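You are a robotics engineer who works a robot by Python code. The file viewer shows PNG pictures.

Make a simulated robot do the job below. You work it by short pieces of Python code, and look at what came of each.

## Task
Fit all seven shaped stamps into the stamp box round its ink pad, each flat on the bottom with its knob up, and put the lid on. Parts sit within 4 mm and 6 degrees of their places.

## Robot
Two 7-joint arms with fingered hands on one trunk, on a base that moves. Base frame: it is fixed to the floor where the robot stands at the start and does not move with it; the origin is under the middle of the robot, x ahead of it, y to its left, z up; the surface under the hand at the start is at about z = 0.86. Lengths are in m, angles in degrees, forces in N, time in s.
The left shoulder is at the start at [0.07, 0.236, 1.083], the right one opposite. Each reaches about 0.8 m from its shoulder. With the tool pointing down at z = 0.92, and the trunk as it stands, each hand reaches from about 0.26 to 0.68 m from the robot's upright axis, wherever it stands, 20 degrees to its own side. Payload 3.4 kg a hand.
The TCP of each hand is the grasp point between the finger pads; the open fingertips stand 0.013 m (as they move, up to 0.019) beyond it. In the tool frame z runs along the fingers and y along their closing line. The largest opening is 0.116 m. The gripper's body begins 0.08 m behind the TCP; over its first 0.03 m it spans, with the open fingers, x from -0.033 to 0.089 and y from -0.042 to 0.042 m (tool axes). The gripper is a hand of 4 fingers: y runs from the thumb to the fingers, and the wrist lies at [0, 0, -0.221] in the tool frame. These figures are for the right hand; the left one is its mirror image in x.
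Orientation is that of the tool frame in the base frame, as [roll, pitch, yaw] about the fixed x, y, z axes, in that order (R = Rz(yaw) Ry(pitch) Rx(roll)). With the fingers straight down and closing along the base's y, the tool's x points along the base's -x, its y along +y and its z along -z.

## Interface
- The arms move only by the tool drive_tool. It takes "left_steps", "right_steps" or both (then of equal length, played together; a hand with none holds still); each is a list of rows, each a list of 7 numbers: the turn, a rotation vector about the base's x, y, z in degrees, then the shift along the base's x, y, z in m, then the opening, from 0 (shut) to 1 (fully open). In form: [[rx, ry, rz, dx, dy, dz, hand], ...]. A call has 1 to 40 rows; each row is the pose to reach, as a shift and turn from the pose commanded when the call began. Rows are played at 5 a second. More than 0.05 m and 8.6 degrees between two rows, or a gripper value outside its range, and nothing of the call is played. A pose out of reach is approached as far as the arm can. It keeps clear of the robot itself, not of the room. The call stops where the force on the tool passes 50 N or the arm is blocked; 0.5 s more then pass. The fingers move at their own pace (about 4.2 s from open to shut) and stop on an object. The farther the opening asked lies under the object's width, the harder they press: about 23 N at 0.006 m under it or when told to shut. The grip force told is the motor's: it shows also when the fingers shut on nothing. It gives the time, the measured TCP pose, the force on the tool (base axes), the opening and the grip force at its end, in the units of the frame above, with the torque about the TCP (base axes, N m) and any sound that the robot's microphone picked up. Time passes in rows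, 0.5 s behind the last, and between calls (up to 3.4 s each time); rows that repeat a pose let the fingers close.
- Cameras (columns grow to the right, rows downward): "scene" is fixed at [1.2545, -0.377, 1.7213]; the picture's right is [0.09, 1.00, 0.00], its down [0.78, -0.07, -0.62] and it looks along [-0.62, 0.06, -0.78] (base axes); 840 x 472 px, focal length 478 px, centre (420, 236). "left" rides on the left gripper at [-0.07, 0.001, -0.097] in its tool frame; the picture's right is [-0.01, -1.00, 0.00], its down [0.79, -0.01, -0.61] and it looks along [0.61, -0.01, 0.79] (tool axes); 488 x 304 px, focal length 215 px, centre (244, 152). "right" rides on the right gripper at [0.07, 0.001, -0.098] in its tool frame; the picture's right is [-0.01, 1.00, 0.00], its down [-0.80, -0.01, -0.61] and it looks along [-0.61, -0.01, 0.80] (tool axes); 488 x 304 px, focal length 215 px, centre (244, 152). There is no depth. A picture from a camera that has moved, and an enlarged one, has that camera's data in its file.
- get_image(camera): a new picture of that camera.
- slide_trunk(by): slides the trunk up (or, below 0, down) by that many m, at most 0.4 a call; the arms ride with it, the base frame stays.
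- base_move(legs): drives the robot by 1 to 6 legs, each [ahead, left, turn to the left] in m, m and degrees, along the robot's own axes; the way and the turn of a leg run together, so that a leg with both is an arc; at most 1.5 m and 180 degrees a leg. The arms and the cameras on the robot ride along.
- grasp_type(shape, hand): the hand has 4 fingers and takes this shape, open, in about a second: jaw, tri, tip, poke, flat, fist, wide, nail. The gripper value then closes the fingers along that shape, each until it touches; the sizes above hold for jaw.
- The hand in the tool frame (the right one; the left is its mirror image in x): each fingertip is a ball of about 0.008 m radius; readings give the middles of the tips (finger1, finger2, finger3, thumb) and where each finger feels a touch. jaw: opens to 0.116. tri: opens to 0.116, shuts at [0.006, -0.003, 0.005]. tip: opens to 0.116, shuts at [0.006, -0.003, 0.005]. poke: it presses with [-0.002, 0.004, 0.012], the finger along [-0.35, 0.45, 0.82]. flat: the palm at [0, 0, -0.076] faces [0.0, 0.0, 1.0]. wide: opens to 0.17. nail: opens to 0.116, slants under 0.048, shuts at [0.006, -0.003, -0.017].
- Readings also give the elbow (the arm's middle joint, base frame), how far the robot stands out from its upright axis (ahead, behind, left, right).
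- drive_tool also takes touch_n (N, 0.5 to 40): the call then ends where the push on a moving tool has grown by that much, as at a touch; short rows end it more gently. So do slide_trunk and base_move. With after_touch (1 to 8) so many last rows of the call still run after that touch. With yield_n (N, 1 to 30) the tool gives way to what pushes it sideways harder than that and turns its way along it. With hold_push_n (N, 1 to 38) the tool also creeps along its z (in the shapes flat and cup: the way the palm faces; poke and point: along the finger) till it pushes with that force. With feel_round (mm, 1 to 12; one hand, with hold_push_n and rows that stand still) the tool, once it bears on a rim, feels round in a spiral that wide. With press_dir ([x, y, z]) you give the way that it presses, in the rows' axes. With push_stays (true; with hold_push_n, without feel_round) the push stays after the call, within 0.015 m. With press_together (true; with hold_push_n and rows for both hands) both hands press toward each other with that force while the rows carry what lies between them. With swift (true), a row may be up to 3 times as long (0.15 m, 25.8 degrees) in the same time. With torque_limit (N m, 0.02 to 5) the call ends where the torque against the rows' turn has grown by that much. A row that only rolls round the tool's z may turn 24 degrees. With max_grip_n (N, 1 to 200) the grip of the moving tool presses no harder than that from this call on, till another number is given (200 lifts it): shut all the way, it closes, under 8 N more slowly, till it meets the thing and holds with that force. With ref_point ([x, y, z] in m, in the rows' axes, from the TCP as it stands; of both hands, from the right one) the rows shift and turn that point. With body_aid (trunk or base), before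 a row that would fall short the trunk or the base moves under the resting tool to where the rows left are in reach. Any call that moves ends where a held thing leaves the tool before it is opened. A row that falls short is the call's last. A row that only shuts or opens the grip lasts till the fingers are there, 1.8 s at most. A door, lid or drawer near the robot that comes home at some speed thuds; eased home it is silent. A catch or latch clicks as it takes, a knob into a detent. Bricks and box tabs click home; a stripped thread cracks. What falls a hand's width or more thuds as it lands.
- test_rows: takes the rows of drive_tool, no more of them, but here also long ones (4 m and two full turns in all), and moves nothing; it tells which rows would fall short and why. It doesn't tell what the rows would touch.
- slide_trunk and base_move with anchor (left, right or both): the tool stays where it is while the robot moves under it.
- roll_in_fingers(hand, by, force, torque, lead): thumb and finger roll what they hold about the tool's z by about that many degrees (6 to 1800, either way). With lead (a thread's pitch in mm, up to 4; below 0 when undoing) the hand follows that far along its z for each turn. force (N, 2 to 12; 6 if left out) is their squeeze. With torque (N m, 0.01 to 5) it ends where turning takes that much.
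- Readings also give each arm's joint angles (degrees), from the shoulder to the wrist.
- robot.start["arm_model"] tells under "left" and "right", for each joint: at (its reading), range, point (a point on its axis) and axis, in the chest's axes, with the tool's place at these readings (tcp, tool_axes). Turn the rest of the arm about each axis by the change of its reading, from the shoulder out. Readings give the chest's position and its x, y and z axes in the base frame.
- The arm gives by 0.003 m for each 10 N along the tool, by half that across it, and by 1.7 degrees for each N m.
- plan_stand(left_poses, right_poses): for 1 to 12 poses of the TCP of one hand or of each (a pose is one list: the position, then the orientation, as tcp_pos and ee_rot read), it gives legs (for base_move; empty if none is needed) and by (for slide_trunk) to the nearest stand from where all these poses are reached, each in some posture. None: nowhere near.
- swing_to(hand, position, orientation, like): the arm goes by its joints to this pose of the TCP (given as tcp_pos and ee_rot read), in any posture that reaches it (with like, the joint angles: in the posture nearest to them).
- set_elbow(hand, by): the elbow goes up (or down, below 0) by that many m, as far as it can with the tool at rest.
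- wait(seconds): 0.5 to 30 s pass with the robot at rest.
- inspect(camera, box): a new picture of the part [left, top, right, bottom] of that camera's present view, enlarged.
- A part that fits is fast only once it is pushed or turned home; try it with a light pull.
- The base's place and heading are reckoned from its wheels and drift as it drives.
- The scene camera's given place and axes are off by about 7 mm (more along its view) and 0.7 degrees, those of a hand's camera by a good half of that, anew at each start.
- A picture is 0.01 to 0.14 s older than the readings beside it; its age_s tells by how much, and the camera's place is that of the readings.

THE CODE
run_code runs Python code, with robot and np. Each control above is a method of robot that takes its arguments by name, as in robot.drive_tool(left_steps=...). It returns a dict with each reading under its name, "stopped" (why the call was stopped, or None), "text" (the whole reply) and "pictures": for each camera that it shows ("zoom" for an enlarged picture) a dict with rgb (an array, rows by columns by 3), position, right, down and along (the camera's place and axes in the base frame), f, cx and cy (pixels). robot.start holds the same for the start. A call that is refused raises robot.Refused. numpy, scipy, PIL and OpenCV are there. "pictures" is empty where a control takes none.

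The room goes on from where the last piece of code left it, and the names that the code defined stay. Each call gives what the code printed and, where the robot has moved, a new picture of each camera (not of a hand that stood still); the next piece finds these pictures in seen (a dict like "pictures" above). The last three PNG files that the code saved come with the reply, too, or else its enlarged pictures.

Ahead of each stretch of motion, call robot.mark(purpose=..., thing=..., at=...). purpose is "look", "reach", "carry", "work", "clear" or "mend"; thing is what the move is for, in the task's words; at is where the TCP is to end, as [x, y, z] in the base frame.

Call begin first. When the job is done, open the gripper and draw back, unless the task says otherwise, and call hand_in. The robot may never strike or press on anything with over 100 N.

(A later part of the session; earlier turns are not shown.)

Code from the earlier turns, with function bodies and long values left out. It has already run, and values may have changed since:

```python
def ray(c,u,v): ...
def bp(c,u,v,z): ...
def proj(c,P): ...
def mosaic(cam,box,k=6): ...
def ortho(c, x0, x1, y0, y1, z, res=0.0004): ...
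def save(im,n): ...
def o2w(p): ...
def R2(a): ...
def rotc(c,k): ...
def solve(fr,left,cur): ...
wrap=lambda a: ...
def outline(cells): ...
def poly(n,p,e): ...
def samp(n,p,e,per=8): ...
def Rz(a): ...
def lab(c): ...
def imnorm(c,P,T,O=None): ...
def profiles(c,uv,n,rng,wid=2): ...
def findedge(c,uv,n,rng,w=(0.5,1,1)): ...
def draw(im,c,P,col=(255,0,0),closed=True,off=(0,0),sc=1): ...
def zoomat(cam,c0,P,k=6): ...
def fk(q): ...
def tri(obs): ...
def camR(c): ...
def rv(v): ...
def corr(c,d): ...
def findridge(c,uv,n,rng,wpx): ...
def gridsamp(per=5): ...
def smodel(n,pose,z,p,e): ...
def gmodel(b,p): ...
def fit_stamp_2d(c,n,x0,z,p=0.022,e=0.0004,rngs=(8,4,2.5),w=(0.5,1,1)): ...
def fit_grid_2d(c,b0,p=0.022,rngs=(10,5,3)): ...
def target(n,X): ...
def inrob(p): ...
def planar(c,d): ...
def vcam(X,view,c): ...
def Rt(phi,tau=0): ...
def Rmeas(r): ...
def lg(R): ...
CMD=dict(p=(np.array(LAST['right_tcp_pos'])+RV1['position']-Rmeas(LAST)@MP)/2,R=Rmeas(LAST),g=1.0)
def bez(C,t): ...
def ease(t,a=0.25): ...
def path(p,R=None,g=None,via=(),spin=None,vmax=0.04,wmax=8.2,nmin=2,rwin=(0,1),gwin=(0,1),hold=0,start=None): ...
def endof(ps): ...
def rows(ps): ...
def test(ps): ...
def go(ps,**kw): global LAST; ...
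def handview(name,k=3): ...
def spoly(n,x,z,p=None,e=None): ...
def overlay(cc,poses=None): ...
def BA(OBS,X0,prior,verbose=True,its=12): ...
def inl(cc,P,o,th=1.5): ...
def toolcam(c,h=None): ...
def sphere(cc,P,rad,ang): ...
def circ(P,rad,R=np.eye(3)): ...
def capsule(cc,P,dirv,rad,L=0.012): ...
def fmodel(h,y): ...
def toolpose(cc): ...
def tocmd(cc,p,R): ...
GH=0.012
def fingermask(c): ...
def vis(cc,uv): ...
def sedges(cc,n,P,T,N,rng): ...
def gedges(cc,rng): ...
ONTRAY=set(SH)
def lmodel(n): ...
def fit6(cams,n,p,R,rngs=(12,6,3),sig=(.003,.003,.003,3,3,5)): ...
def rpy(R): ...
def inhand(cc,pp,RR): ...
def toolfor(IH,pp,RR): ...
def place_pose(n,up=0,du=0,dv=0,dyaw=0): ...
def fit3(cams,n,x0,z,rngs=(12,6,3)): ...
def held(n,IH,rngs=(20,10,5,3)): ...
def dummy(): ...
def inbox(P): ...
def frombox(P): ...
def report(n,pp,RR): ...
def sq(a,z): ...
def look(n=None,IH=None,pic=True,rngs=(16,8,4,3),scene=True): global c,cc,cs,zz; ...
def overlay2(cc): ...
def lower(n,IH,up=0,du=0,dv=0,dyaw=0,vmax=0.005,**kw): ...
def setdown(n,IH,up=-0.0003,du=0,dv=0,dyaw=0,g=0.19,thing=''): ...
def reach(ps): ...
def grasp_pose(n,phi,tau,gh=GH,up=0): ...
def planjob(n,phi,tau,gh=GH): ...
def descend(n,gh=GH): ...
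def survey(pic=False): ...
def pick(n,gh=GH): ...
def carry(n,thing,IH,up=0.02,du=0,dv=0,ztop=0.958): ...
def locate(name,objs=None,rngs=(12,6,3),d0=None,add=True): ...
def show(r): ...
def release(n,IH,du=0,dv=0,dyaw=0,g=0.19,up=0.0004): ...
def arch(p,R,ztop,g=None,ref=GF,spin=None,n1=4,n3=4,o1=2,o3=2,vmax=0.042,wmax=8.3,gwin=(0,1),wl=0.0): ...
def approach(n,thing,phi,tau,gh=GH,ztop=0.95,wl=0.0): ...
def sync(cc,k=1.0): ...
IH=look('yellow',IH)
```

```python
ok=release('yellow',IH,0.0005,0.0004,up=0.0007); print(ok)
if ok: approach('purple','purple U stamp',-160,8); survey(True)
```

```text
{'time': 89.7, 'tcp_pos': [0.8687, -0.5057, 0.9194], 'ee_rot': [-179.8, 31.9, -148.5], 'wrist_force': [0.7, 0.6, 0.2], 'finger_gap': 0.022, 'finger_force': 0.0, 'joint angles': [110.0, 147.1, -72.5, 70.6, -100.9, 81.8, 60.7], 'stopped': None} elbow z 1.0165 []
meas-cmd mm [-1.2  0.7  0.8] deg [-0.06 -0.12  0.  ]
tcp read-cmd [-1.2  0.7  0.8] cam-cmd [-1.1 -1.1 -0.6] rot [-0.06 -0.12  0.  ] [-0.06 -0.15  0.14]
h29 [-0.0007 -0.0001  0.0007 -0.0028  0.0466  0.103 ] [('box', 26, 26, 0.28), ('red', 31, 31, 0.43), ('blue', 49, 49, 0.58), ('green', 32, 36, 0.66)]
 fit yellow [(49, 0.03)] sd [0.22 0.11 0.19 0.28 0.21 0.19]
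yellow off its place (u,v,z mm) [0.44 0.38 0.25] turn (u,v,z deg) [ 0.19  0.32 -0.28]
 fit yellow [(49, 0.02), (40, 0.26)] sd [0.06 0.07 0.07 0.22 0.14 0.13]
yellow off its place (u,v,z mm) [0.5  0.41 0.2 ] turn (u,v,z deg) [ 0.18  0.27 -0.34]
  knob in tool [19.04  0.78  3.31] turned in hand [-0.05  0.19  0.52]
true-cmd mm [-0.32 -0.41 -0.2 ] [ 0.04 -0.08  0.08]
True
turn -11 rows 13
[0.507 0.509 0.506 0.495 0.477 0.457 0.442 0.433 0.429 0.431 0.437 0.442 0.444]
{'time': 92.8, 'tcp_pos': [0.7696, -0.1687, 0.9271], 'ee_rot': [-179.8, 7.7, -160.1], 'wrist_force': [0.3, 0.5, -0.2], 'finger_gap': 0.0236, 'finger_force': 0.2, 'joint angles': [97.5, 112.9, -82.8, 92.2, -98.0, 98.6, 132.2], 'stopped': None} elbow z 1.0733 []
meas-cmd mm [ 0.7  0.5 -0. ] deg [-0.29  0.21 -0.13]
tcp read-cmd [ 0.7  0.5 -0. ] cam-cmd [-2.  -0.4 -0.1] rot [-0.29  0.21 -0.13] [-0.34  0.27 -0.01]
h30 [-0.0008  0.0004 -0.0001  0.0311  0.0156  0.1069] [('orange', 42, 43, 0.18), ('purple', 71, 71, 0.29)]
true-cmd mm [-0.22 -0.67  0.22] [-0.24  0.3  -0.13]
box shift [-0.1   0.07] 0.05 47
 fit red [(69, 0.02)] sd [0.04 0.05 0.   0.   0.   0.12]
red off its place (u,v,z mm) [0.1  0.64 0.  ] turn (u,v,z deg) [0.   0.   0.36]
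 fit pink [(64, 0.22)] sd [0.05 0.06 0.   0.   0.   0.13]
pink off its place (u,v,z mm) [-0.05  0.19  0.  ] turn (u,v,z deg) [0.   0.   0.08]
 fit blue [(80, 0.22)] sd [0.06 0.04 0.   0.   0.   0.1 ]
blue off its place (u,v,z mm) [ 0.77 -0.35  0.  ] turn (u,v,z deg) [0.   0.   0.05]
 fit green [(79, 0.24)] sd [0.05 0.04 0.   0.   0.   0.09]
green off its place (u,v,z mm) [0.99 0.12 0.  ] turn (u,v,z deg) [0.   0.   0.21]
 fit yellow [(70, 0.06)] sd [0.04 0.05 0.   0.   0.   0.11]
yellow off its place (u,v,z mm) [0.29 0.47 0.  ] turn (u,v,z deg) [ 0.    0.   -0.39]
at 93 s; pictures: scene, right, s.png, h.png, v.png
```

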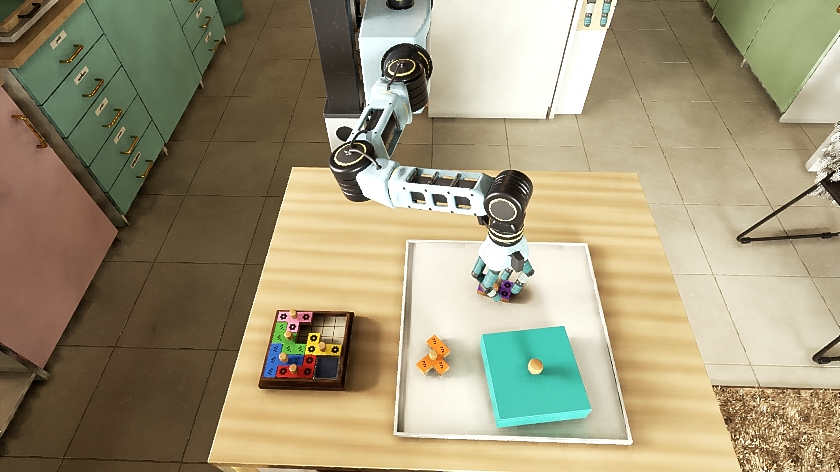

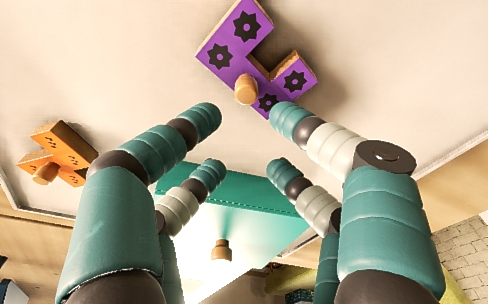

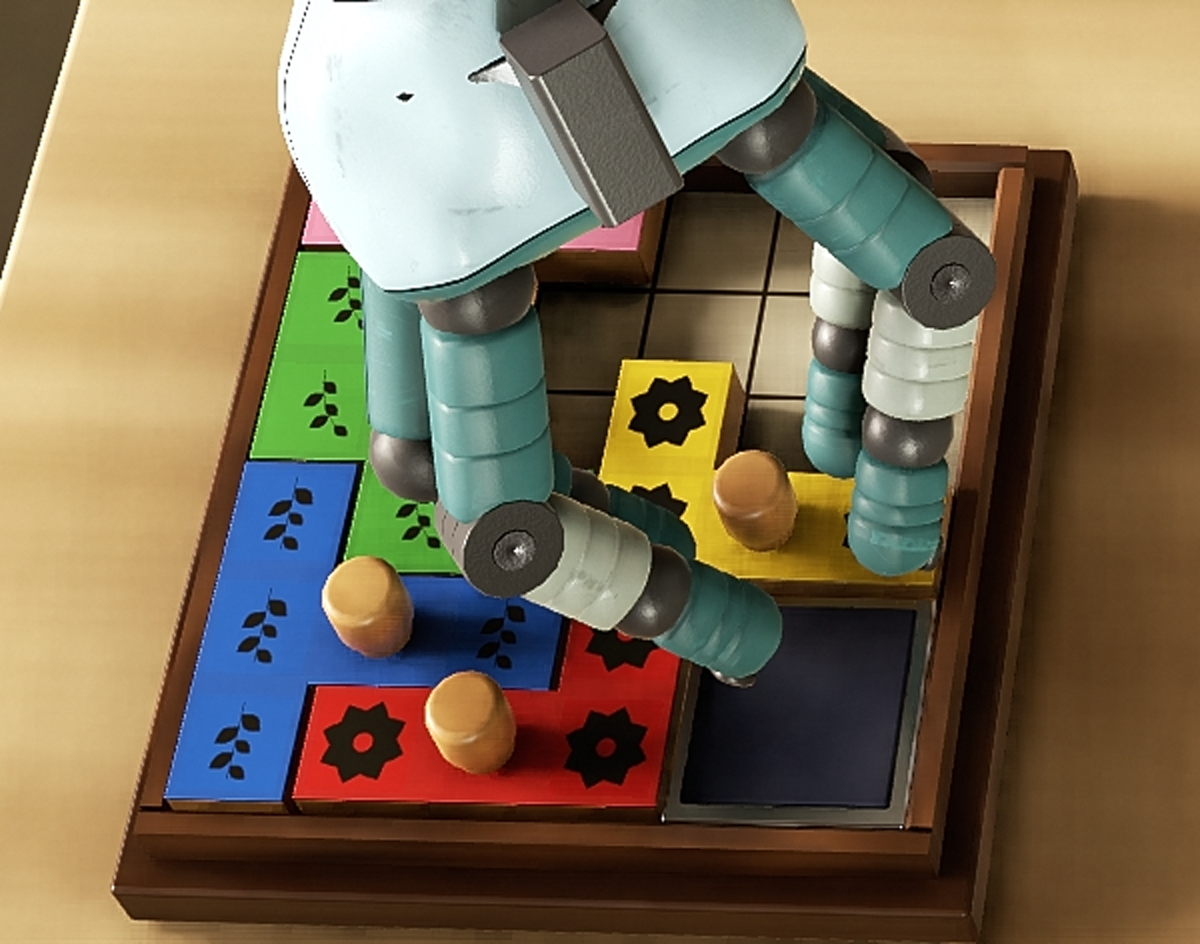

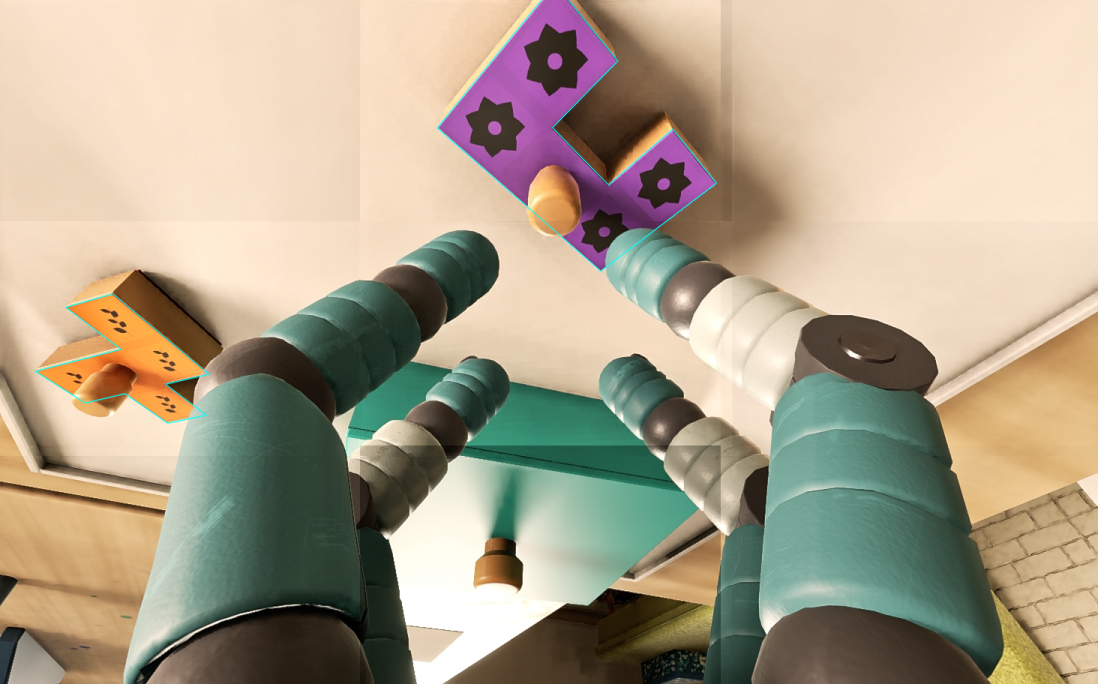

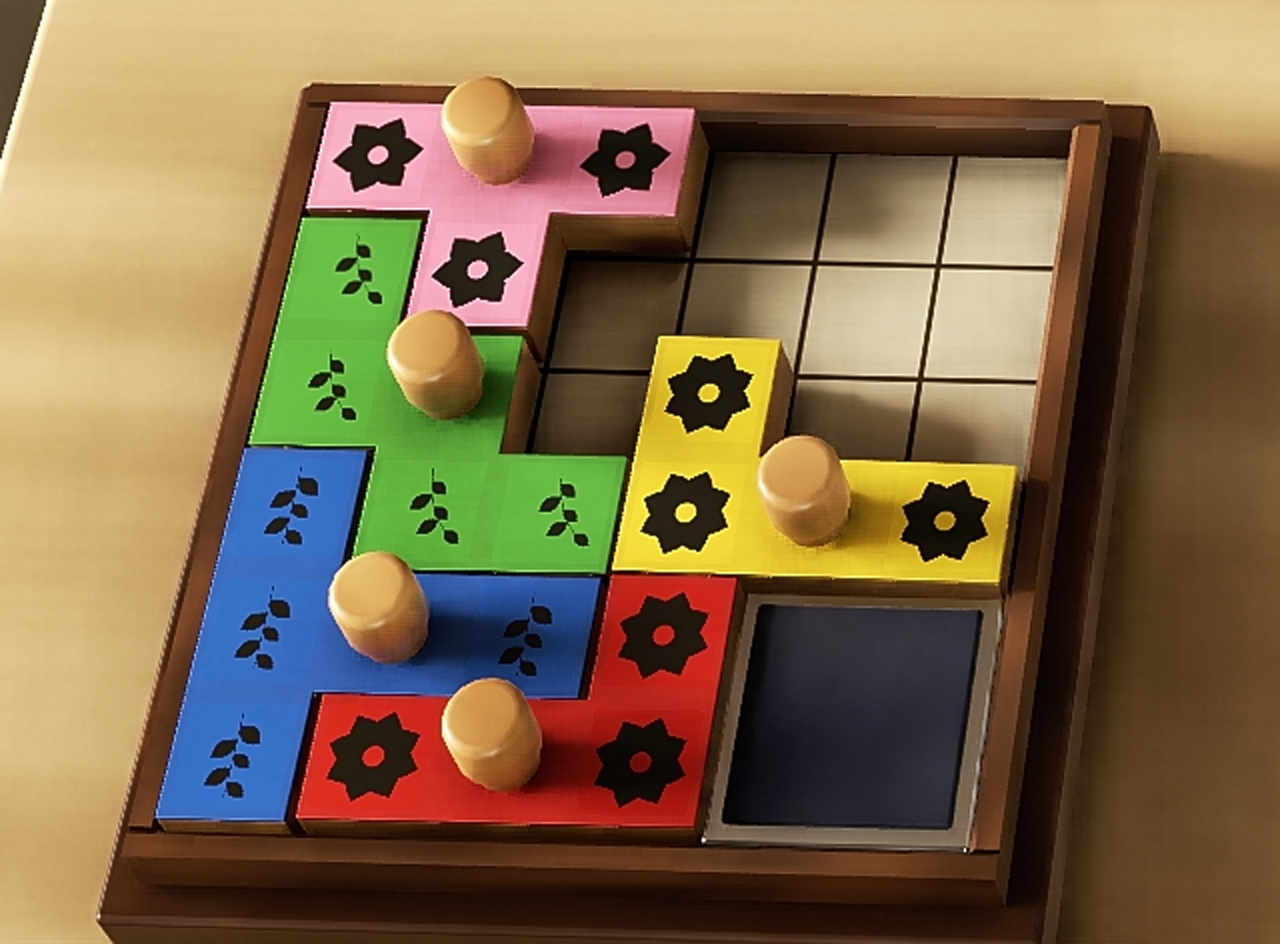

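```python
def pick(n,gh=GH):
    IH,e=descend(n,gh); assert np.abs(e).max()<0.003
    p=CMD['p']+e*[.6,.6,0] if np.linalg.norm(e[:2])>0.0011 else None
    go([(CMD['p'],CMD['R'],0.0)] if p is None else [(p,CMD['R'],0.18),(p,CMD['R'],0.0)],max_grip_n=3); ONTRAY.discard(n)
    I=held(n,IH); assert np.abs(I[0]-IH[0]).max()<0.003 and np.abs(lg(I[1]@IH[1].T)).max()<4
    return I
IH=pick('purple')
IH=carry('purple','purple U stamp',IH,up=0.021,du=0.0002,dv=0.0002,ztop=0.955)
```

```text
{'time': 93.9, 'tcp_pos': [0.7685, -0.1683, 0.9035], 'ee_rot': [-179.9, 7.7, -159.9], 'wrist_force': [0.9, -0.4, -0.2], 'finger_gap': 0.0236, 'finger_force': 0.1, 'joint angles': [96.2, 114.0, -86.3, 93.2, -97.6, 93.9, 132.7], 'stopped': None} elbow z 1.0751 []
meas-cmd mm [-0.4  0.9  0.5] deg [ 0.05 -0.05  0.22]
tcp read-cmd [-0.4  0.9  0.5] cam-cmd [-2.5  0.2  0.5] rot [ 0.05 -0.05  0.22] [ 0.11 -0.09  0.16]
h31 [-0.001   0.0001  0.0003  0.0092 -0.0322  0.1079] [('orange', 45, 46, 0.21), ('purple', 68, 68, 0.26)]
true-cmd mm [-0.8  -0.33  0.37] [ 0.12 -0.04  0.09]
knob - pinch (along camera side, closing, up) mm [-0.86 -0.05 -0.34]
{'time': 95.6, 'tcp_pos': [0.7685, -0.1679, 0.9031], 'ee_rot': [-179.9, 7.7, -159.9], 'wrist_force': [0.4, -1.1, 0.0], 'mean force': [0.22, -0.12, 0.37], 'finger_gap': 0.0048, 'finger_force': 3.5, 'touch': [[0.019, 0.0076, 0.0052], None, None, [0.019, -0.0055, 0.0048]], 'joint angles': [96.2, 113.9, -86.3, 93.1, -97.5, 93.8, 132.7], 'stopped': None} elbow z 1.075 []
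meas-cmd mm [ 0.4  1.6 -0.3] deg [-0.08 -0.01  0.13]
 fit purple [(62, 0.18)] sd [0.06 0.04 0.16 0.28 0.36 0.09]
  t 95.6 knob in tool [18.07  0.95  4.84] turn(tool axes) [-0.12  0.13 -0.24]
turn 109 rows 20
[0.442 0.445 0.448 0.449 0.448 0.448 0.449 0.453 0.458 0.466 0.475 0.486 0.498 0.51  0.521 0.529 0.534 0.534 0.532 0.532]
{'time': 100.4, 'tcp_pos': [0.8056, -0.4733, 0.9348], 'ee_rot': [-179.7, 7.9, -51.0], 'wrist_force': [1.0, 0.0, -0.6], 'finger_gap': 0.0055, 'finger_force': 3.0, 'touch': [[0.0194, 0.008, 0.0047], None, None, [0.0198, -0.0045, 0.0049]], 'joint angles': [85.6, 134.9, -76.8, 59.6, -85.3, 103.6, -28.3], 'stopped': None} elbow z 1.1019 []
meas-cmd mm [ 0.5 -0.2  1.2] deg [ 0.16 -0.11 -0.19]
tcp read-cmd [ 0.5 -0.2  1.2] cam-cmd [-0.2  0.4 -0.1] rot [ 0.16 -0.11 -0.19] [ 0.01 -0.21 -0.1 ]
h32 [-0.0005 -0.0003  0.0013  0.0074 -0.0051 -0.0093] [('box', 17, 17, 0.14), ('pink', 22, 22, 0.22), ('yellow', 18, 21, 0.23)]
 fit purple [(61, 0.05)] sd [0.06 0.06 0.15 0.34 0.28 0.1 ]
purple off its place (u,v,z mm) [-0.03  1.11 20.39] turn (u,v,z deg) [ 1.21 -0.04 -0.09]
 fit purple [(61, 0.24), (55, 0.26)] sd [0.05 0.04 0.11 0.29 0.21 0.09]
purple off its place (u,v,z mm) [-0.01  1.06 20.43] turn (u,v,z deg) [ 1.14  0.04 -0.07]
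  knob in tool [18.22  1.37  4.77] turned in hand [ 0.58 -0.87 -0.15]
true-cmd mm [ 0.11  1.04 -0.63] [ 0.09 -0.18 -0.14]
at 100 s; pictures: scene, right, s.png, h.png
```

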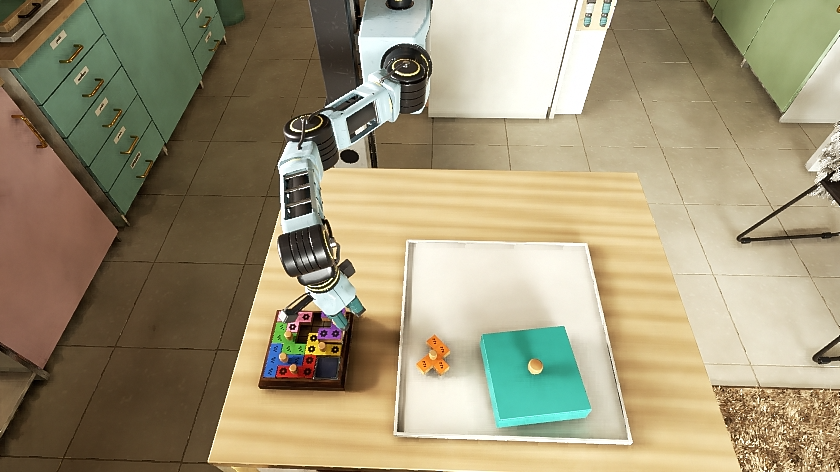

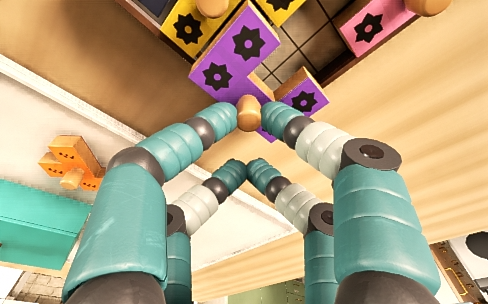

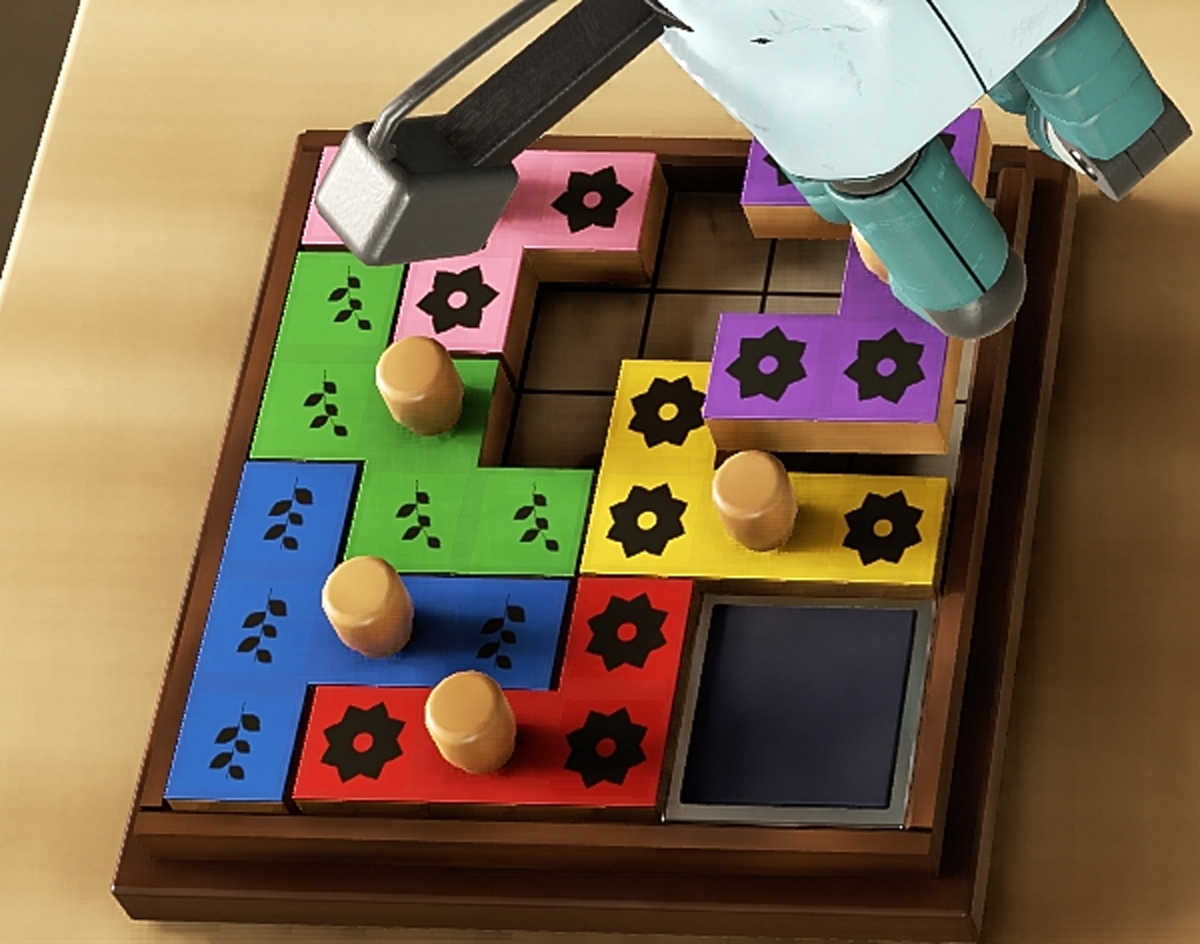

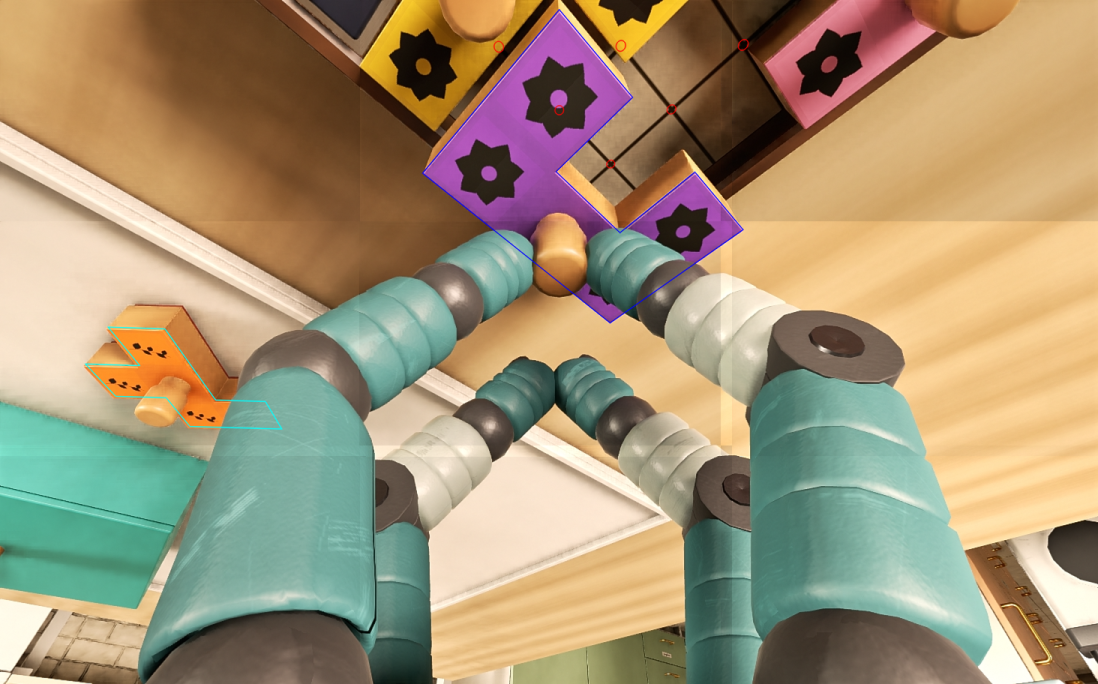

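```python
r=lower('purple',IH,up=0.0012,du=0.0002,dv=0.0006,touch_n=3); IH=look('purple',IH)
```

```text
{'time': 102.0, 'tcp_pos': [0.8051, -0.4715, 0.9142], 'ee_rot': [179.7, 7.1, -50.9], 'wrist_force': [0.3, -0.5, -0.3], 'finger_gap': 0.0055, 'finger_force': 3.2, 'touch': [[0.0193, 0.0077, 0.005], None, None, [0.0188, -0.0043, 0.0043]], 'joint angles': [87.2, 135.3, -80.3, 61.2, -85.8, 101.3, -27.7], 'stopped': None} elbow z 1.0961 []
meas-cmd mm [-0.3  0.7  0.7] deg [ 0.21 -0.06  0.06]
tcp read-cmd [-0.3  0.7  0.7] cam-cmd [-1.6 -0.1  1. ] rot [ 0.21 -0.06  0.06] [ 0.07  0.05 -0.04]
h33 [-0.0001 -0.0004  0.0001  0.0145 -0.0363  0.0033] [('box', 3, 3, 0.57), ('pink', 25, 25, 0.44), ('yellow', 41, 41, 0.25)]
 fit purple [(61, 0.21)] sd [0.07 0.05 0.15 0.35 0.3  0.1 ]
purple off its place (u,v,z mm) [-0.56  0.85  1.62] turn (u,v,z deg) [ 0.63  0.15 -0.05]
 fit purple [(61, 0.25), (52, 0.24)] sd [0.06 0.04 0.12 0.32 0.23 0.09]
purple off its place (u,v,z mm) [-0.48  0.76  1.84] turn (u,v,z deg) [ 0.27 -0.04 -0.05]
  knob in tool [18.21  1.42  4.53] turned in hand [ 0.1  -0.07  0.02]
true-cmd mm [-0.64  0.21  0.44] [ 0.15 -0.03 -0.02]
at 102 s; pictures: scene, right, s.png, h.png
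```

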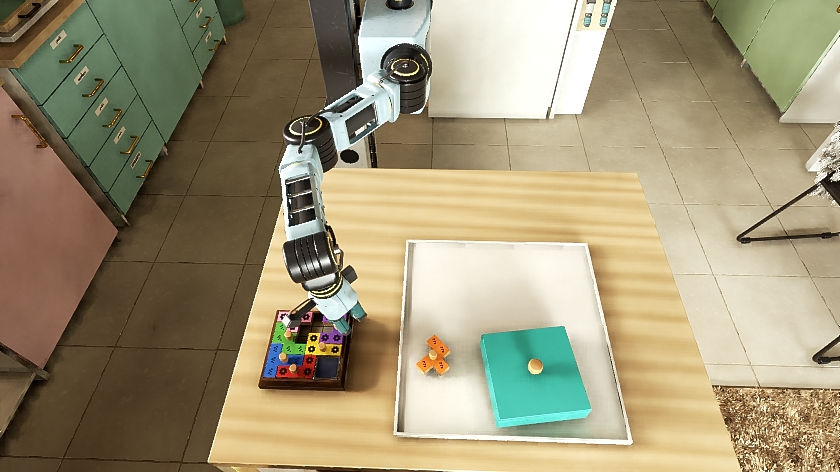

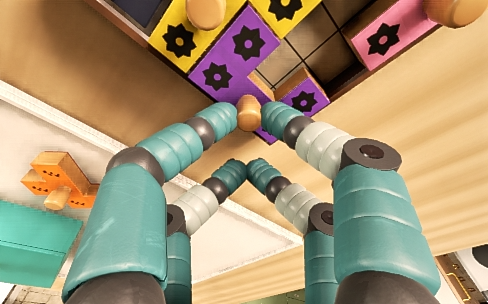

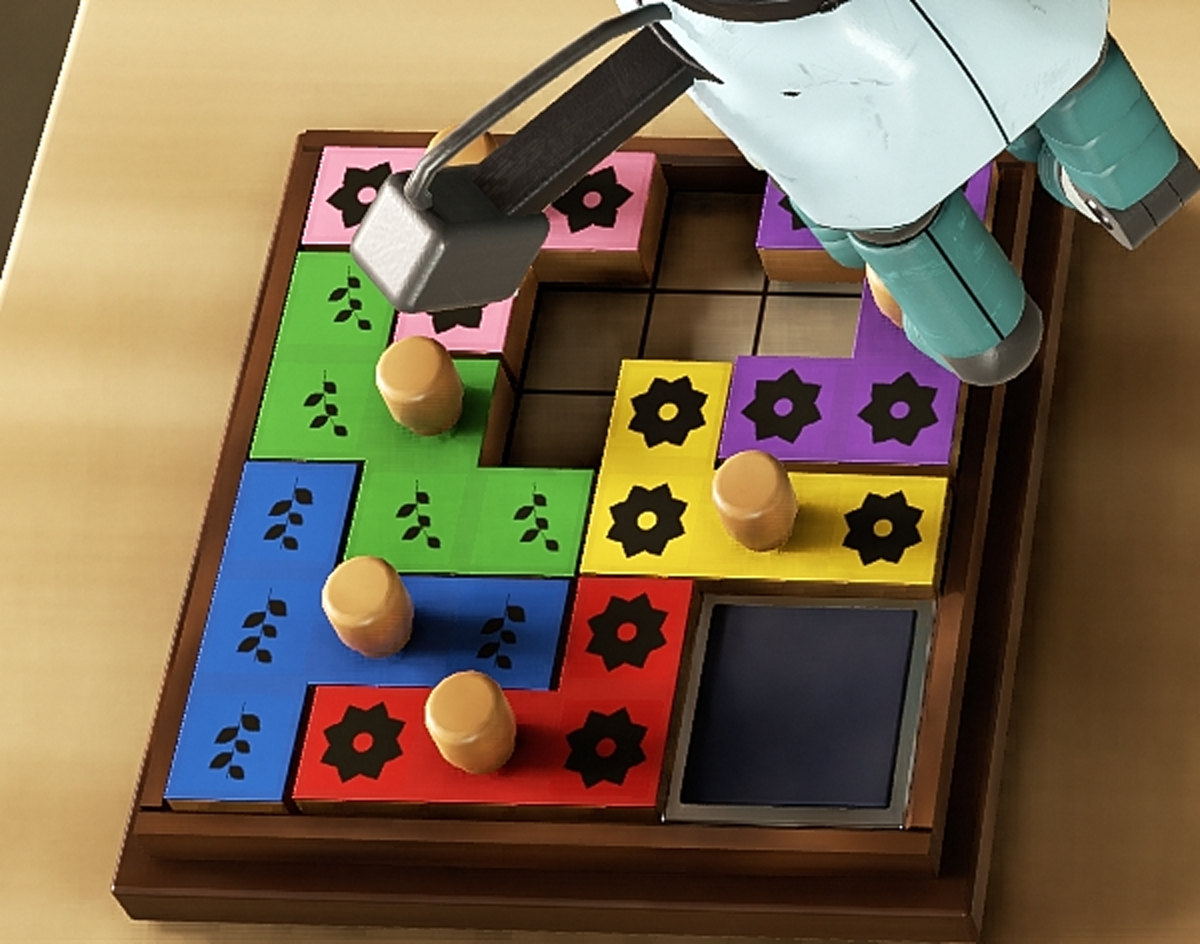

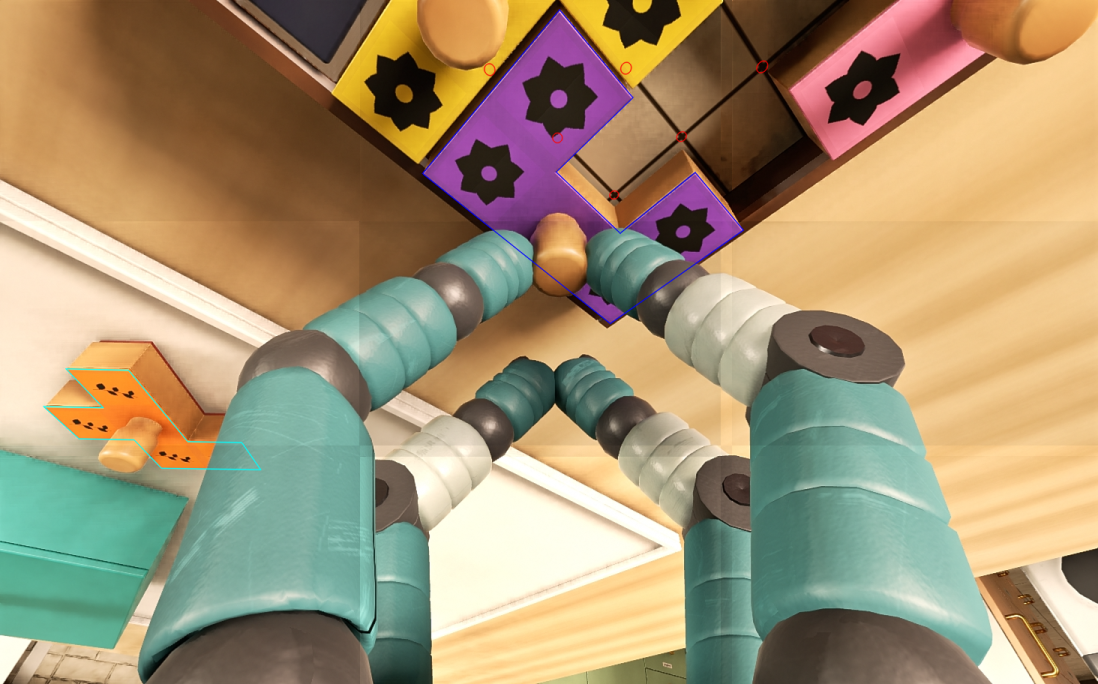

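```python
ok=release('purple',IH,-0.0002,0.00065,up=0.0005); print(ok)
if ok: approach('orange','orange F stamp',-161,6); survey(True)
```

```text
{'time': 103.3, 'tcp_pos': [0.806, -0.4725, 0.9132], 'ee_rot': [179.2, 6.9, -50.8], 'wrist_force': [0.6, 0.9, 0.1], 'finger_gap': 0.0217, 'finger_force': 0.0, 'joint angles': [87.1, 135.0, -80.6, 60.9, -86.0, 101.2, -28.0], 'stopped': None} elbow z 1.0976 []
meas-cmd mm [ 1.  -0.4  0.7] deg [-0.14  0.16  0.19]
tcp read-cmd [ 1.  -0.4  0.7] cam-cmd [-0.4  0.1 -0.6] rot [-0.14  0.16  0.19] [-0.12  0.1   0.25]
h34 [ 0.0002 -0.0007  0.0004  0.0174 -0.039  -0.0506] [('box', 6, 6, 0.56), ('pink', 25, 25, 0.36), ('yellow', 42, 42, 0.26)]
 fit purple [(67, 0.19)] sd [0.06 0.05 0.14 0.33 0.25 0.09]
purple off its place (u,v,z mm) [ 0.01  0.37 -0.39] turn (u,v,z deg) [0.64 0.1  0.27]
 fit purple [(67, 0.24), (48, 0.27)] sd [0.06 0.04 0.11 0.3  0.22 0.09]
purple off its place (u,v,z mm) [ 0.08  0.3  -0.21] turn (u,v,z deg) [0.41 0.04 0.27]
  knob in tool [18.11  1.57  4.55] turned in hand [ 0.38 -0.34 -0.09]
true-cmd mm [ 0.36 -0.47 -0.72] [-0.1   0.07  0.23]
True
turn -110 rows 18
[0.529 0.532 0.534 0.534 0.533 0.533 0.534 0.535 0.537 0.539 0.542 0.545 0.549 0.553 0.557 0.558 0.558 0.558]
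{'time': 107.6, 'tcp_pos': [0.9012, -0.3059, 0.9263], 'ee_rot': [-180.0, 5.9, -161.0], 'wrist_force': [-0.5, -0.5, -0.1], 'finger_gap': 0.0233, 'finger_force': 0.1, 'joint angles': [63.8, 108.8, -66.4, 44.5, -83.6, 88.8, 93.1], 'stopped': None} elbow z 1.1188 []
meas-cmd mm [-0.4  0.4 -0.2] deg [-0.03  0.09  0.  ]
tcp read-cmd [-0.4  0.4 -0.2] cam-cmd [-0.6 -1.1  0.3] rot [-0.03  0.09  0.  ] [ 0.05  0.12 -0.09]
h35 [-0.0005  0.0003 -0.0002 -0.0119 -0.006   0.0596] [('orange', 73, 73, 0.42)]
true-cmd mm [-0.27 -0.82  0.47] [ 0.05  0.11 -0.09]
box shift [0. 0.] 0.0 0
 fit red [(69, 0.17)] sd [0.04 0.05 0.   0.   0.   0.12]
red off its place (u,v,z mm) [0.11 0.63 0.  ] turn (u,v,z deg) [0.   0.   0.35]
 fit pink [(64, 0.04)] sd [0.05 0.06 0.   0.   0.   0.13]
pink off its place (u,v,z mm) [-0.05  0.16  0.  ] turn (u,v,z deg) [0.   0.   0.09]
 fit blue [(80, 0.21)] sd [0.06 0.04 0.   0.   0.   0.1 ]
blue off its place (u,v,z mm) [ 0.77 -0.35  0.  ] turn (u,v,z deg) [0.   0.   0.07]
 fit green [(79, 0.23)] sd [0.05 0.04 0.   0.   0.   0.09]
green off its place (u,v,z mm) [1.   0.11 0.  ] turn (u,v,z deg) [0.   0.   0.21]
 fit yellow [(70, 0.04)] sd [0.04 0.05 0.   0.   0.   0.12]
yellow off its place (u,v,z mm) [0.24 0.49 0.  ] turn (u,v,z deg) [ 0.    0.   -0.38]
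 fit purple [(82, 0.13)] sd [0.06 0.04 0.   0.   0.   0.12]
purple off its place (u,v,z mm) [0.24 0.19 0.  ] turn (u,v,z deg) [0.   0.   0.21]
at 108 s; pictures: scene, right, s.png, h.png, v.png
```

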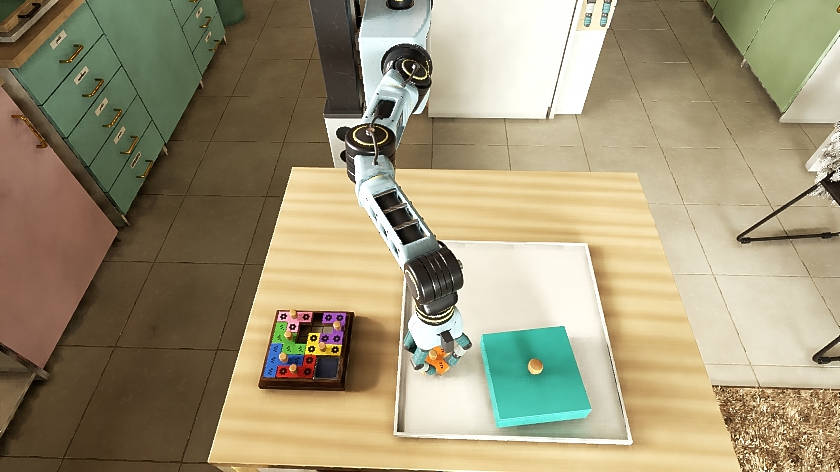

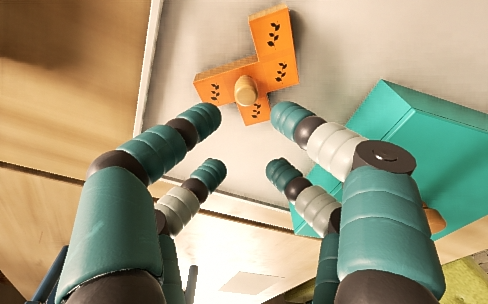

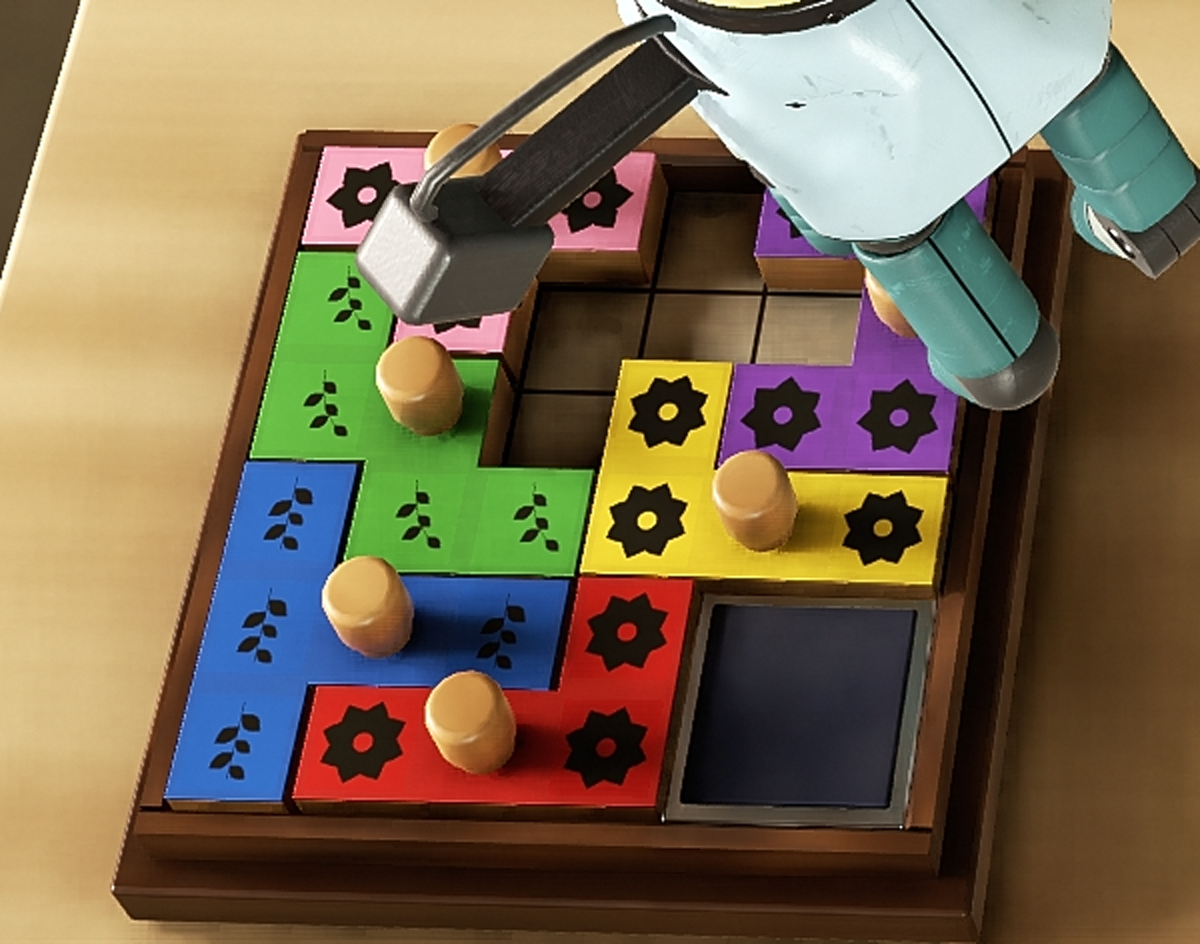

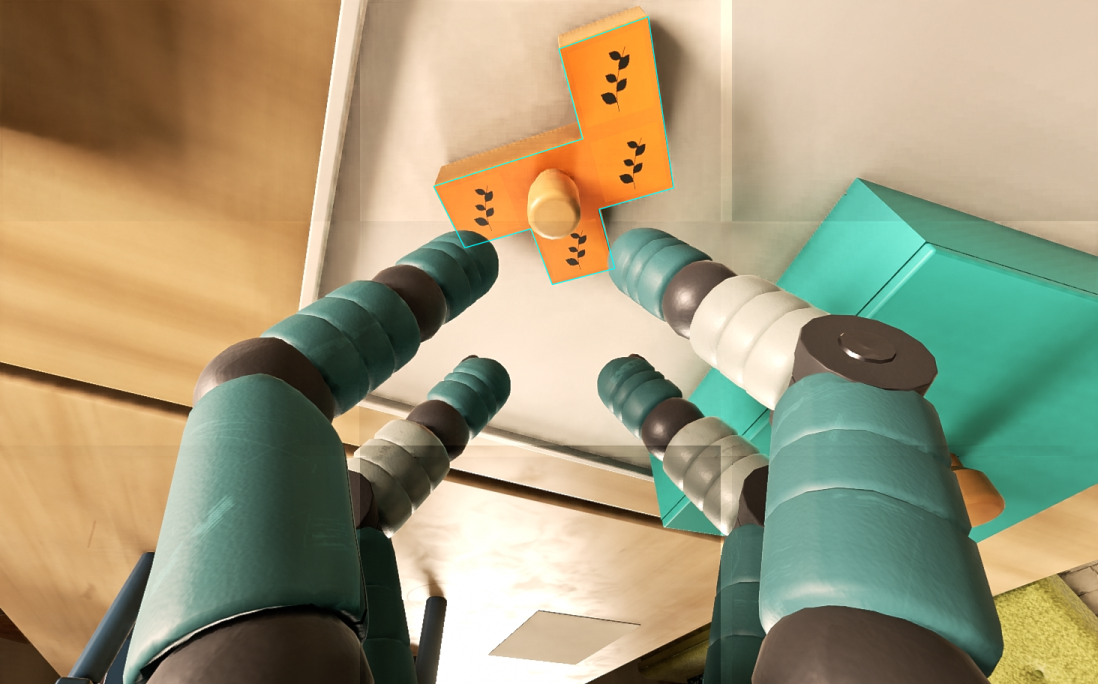

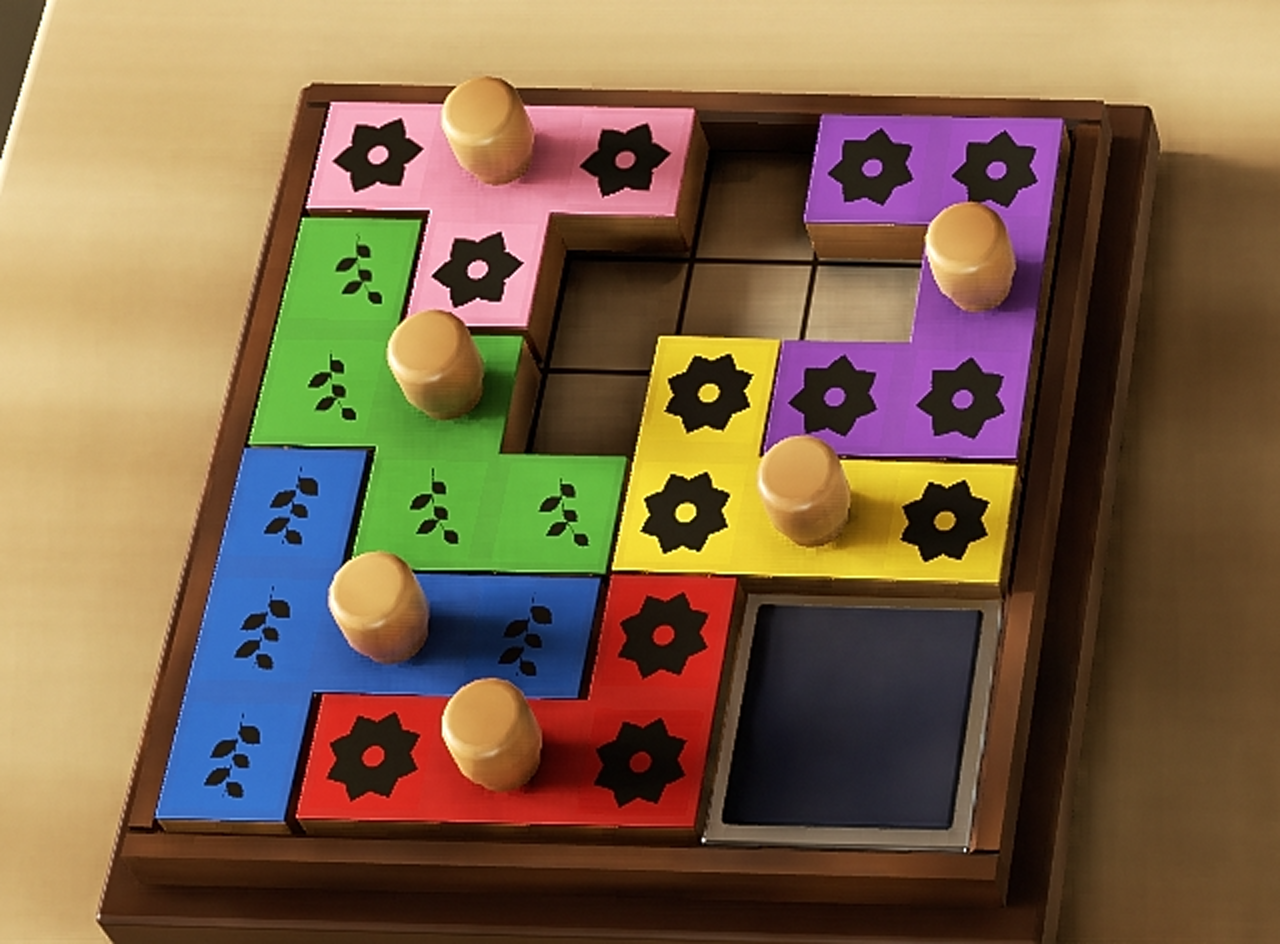

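```python
IH=pick('orange')
IH=carry('orange','orange F stamp',IH,up=0.021,du=0.00025,dv=0.00023,ztop=0.958)
```

```text
{'time': 108.6, 'tcp_pos': [0.9017, -0.3049, 0.9025], 'ee_rot': [-180.0, 5.9, -161.0], 'wrist_force': [0.0, -0.8, -0.2], 'finger_gap': 0.0233, 'finger_force': 0.0, 'joint angles': [69.2, 108.6, -74.1, 45.8, -83.0, 85.7, 93.7], 'stopped': None} elbow z 1.1138 []
meas-cmd mm [0.1 1.4 0.1] deg [-0.08 -0.01  0.09]
tcp read-cmd [0.1 1.4 0.1] cam-cmd [-0.4  0.4 -0.1] rot [-0.08 -0.01  0.09] [-0.06 -0.06  0.12]
h36 [-0.0009  0.0004  0.0001  0.0349 -0.0319  0.0332] [('orange', 58, 64, 0.32)]
true-cmd mm [0.42 0.09 0.1 ] [-0.08 -0.    0.06]
knob - pinch (along camera side, closing, up) mm [ 0.42 -0.08 -0.1 ]
{'time': 110.2, 'tcp_pos': [0.9017, -0.3048, 0.9022], 'ee_rot': [-180.0, 5.9, -161.0], 'wrist_force': [-0.4, -0.1, -0.5], 'mean force': [-0.05, -0.08, 0.01], 'finger_gap': 0.0059, 'finger_force': 2.8, 'touch': [[0.0185, 0.0069, 0.0047], None, None, [0.0188, -0.0073, 0.0047]], 'joint angles': [69.2, 108.5, -74.2, 45.8, -83.0, 85.6, 93.7], 'stopped': None} elbow z 1.1138 []
meas-cmd mm [-0.4  1.4 -0.3] deg [-0.   -0.01  0.03]
 fit orange [(59, 0.24)] sd [0.08 0.06 0.23 0.4  0.31 0.09]
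  t 110.2 knob in tool [19.33  0.42  4.35] turn(tool axes) [ 1.59 -0.45 -0.11]
turn 138 rows 23
[0.557 0.56  0.562 0.563 0.561 0.559 0.556 0.552 0.549 0.547 0.545 0.543 0.542 0.541 0.54  0.54  0.54  0.539 0.539 0.538 0.536 0.534 0.533]
{'time': 115.3, 'tcp_pos': [0.7935, -0.5222, 0.9328], 'ee_rot': [178.5, 5.8, -23.5], 'wrist_force': [0.1, -0.8, -1.2], 'finger_gap': 0.0052, 'finger_force': 3.6, 'touch': [[0.019, 0.0068, 0.0045], None, None, [0.0195, -0.007, 0.005]], 'joint angles': [82.1, 137.6, -78.9, 57.7, -86.7, 103.6, -61.2], 'stopped': None} elbow z 1.1137 []
meas-cmd mm [0.2 0.6 0.3] deg [ 0.23  0.29 -0.34]
tcp read-cmd [0.2 0.6 0.3] cam-cmd [-1.7  0.2  0.5] rot [ 0.23  0.29 -0.34] [ 0.08  0.33 -0.35]
h37 [-0.0005 -0.0006  0.      0.0023  0.1038  0.0141] [('box', 1, 1, 0.62), ('pink', 32, 32, 0.21), ('green', 37, 37, 0.22), ('yellow', 25, 25, 0.23), ('purple', 29, 29, 0.23)]
 fit orange [(59, 0.16)] sd [0.11 0.04 0.2  0.35 0.26 0.11]
orange off its place (u,v,z mm) [-0.37  0.49 20.89] turn (u,v,z deg) [-0.77  0.05 -0.15]
 fit orange [(59, 0.2), (54, 0.24)] sd [0.09 0.04 0.17 0.3  0.23 0.1 ]
orange off its place (u,v,z mm) [-0.36  0.49 20.85] turn (u,v,z deg) [-0.83  0.17 -0.17]
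  knob in tool [19.09  0.42  4.4 ] turned in hand [-0.79  0.42 -0.03]
true-cmd mm [-0.22  0.48 -0.01] [ 0.08  0.34 -0.28]
at 115 s; pictures: scene, right, s.png, h.png
```

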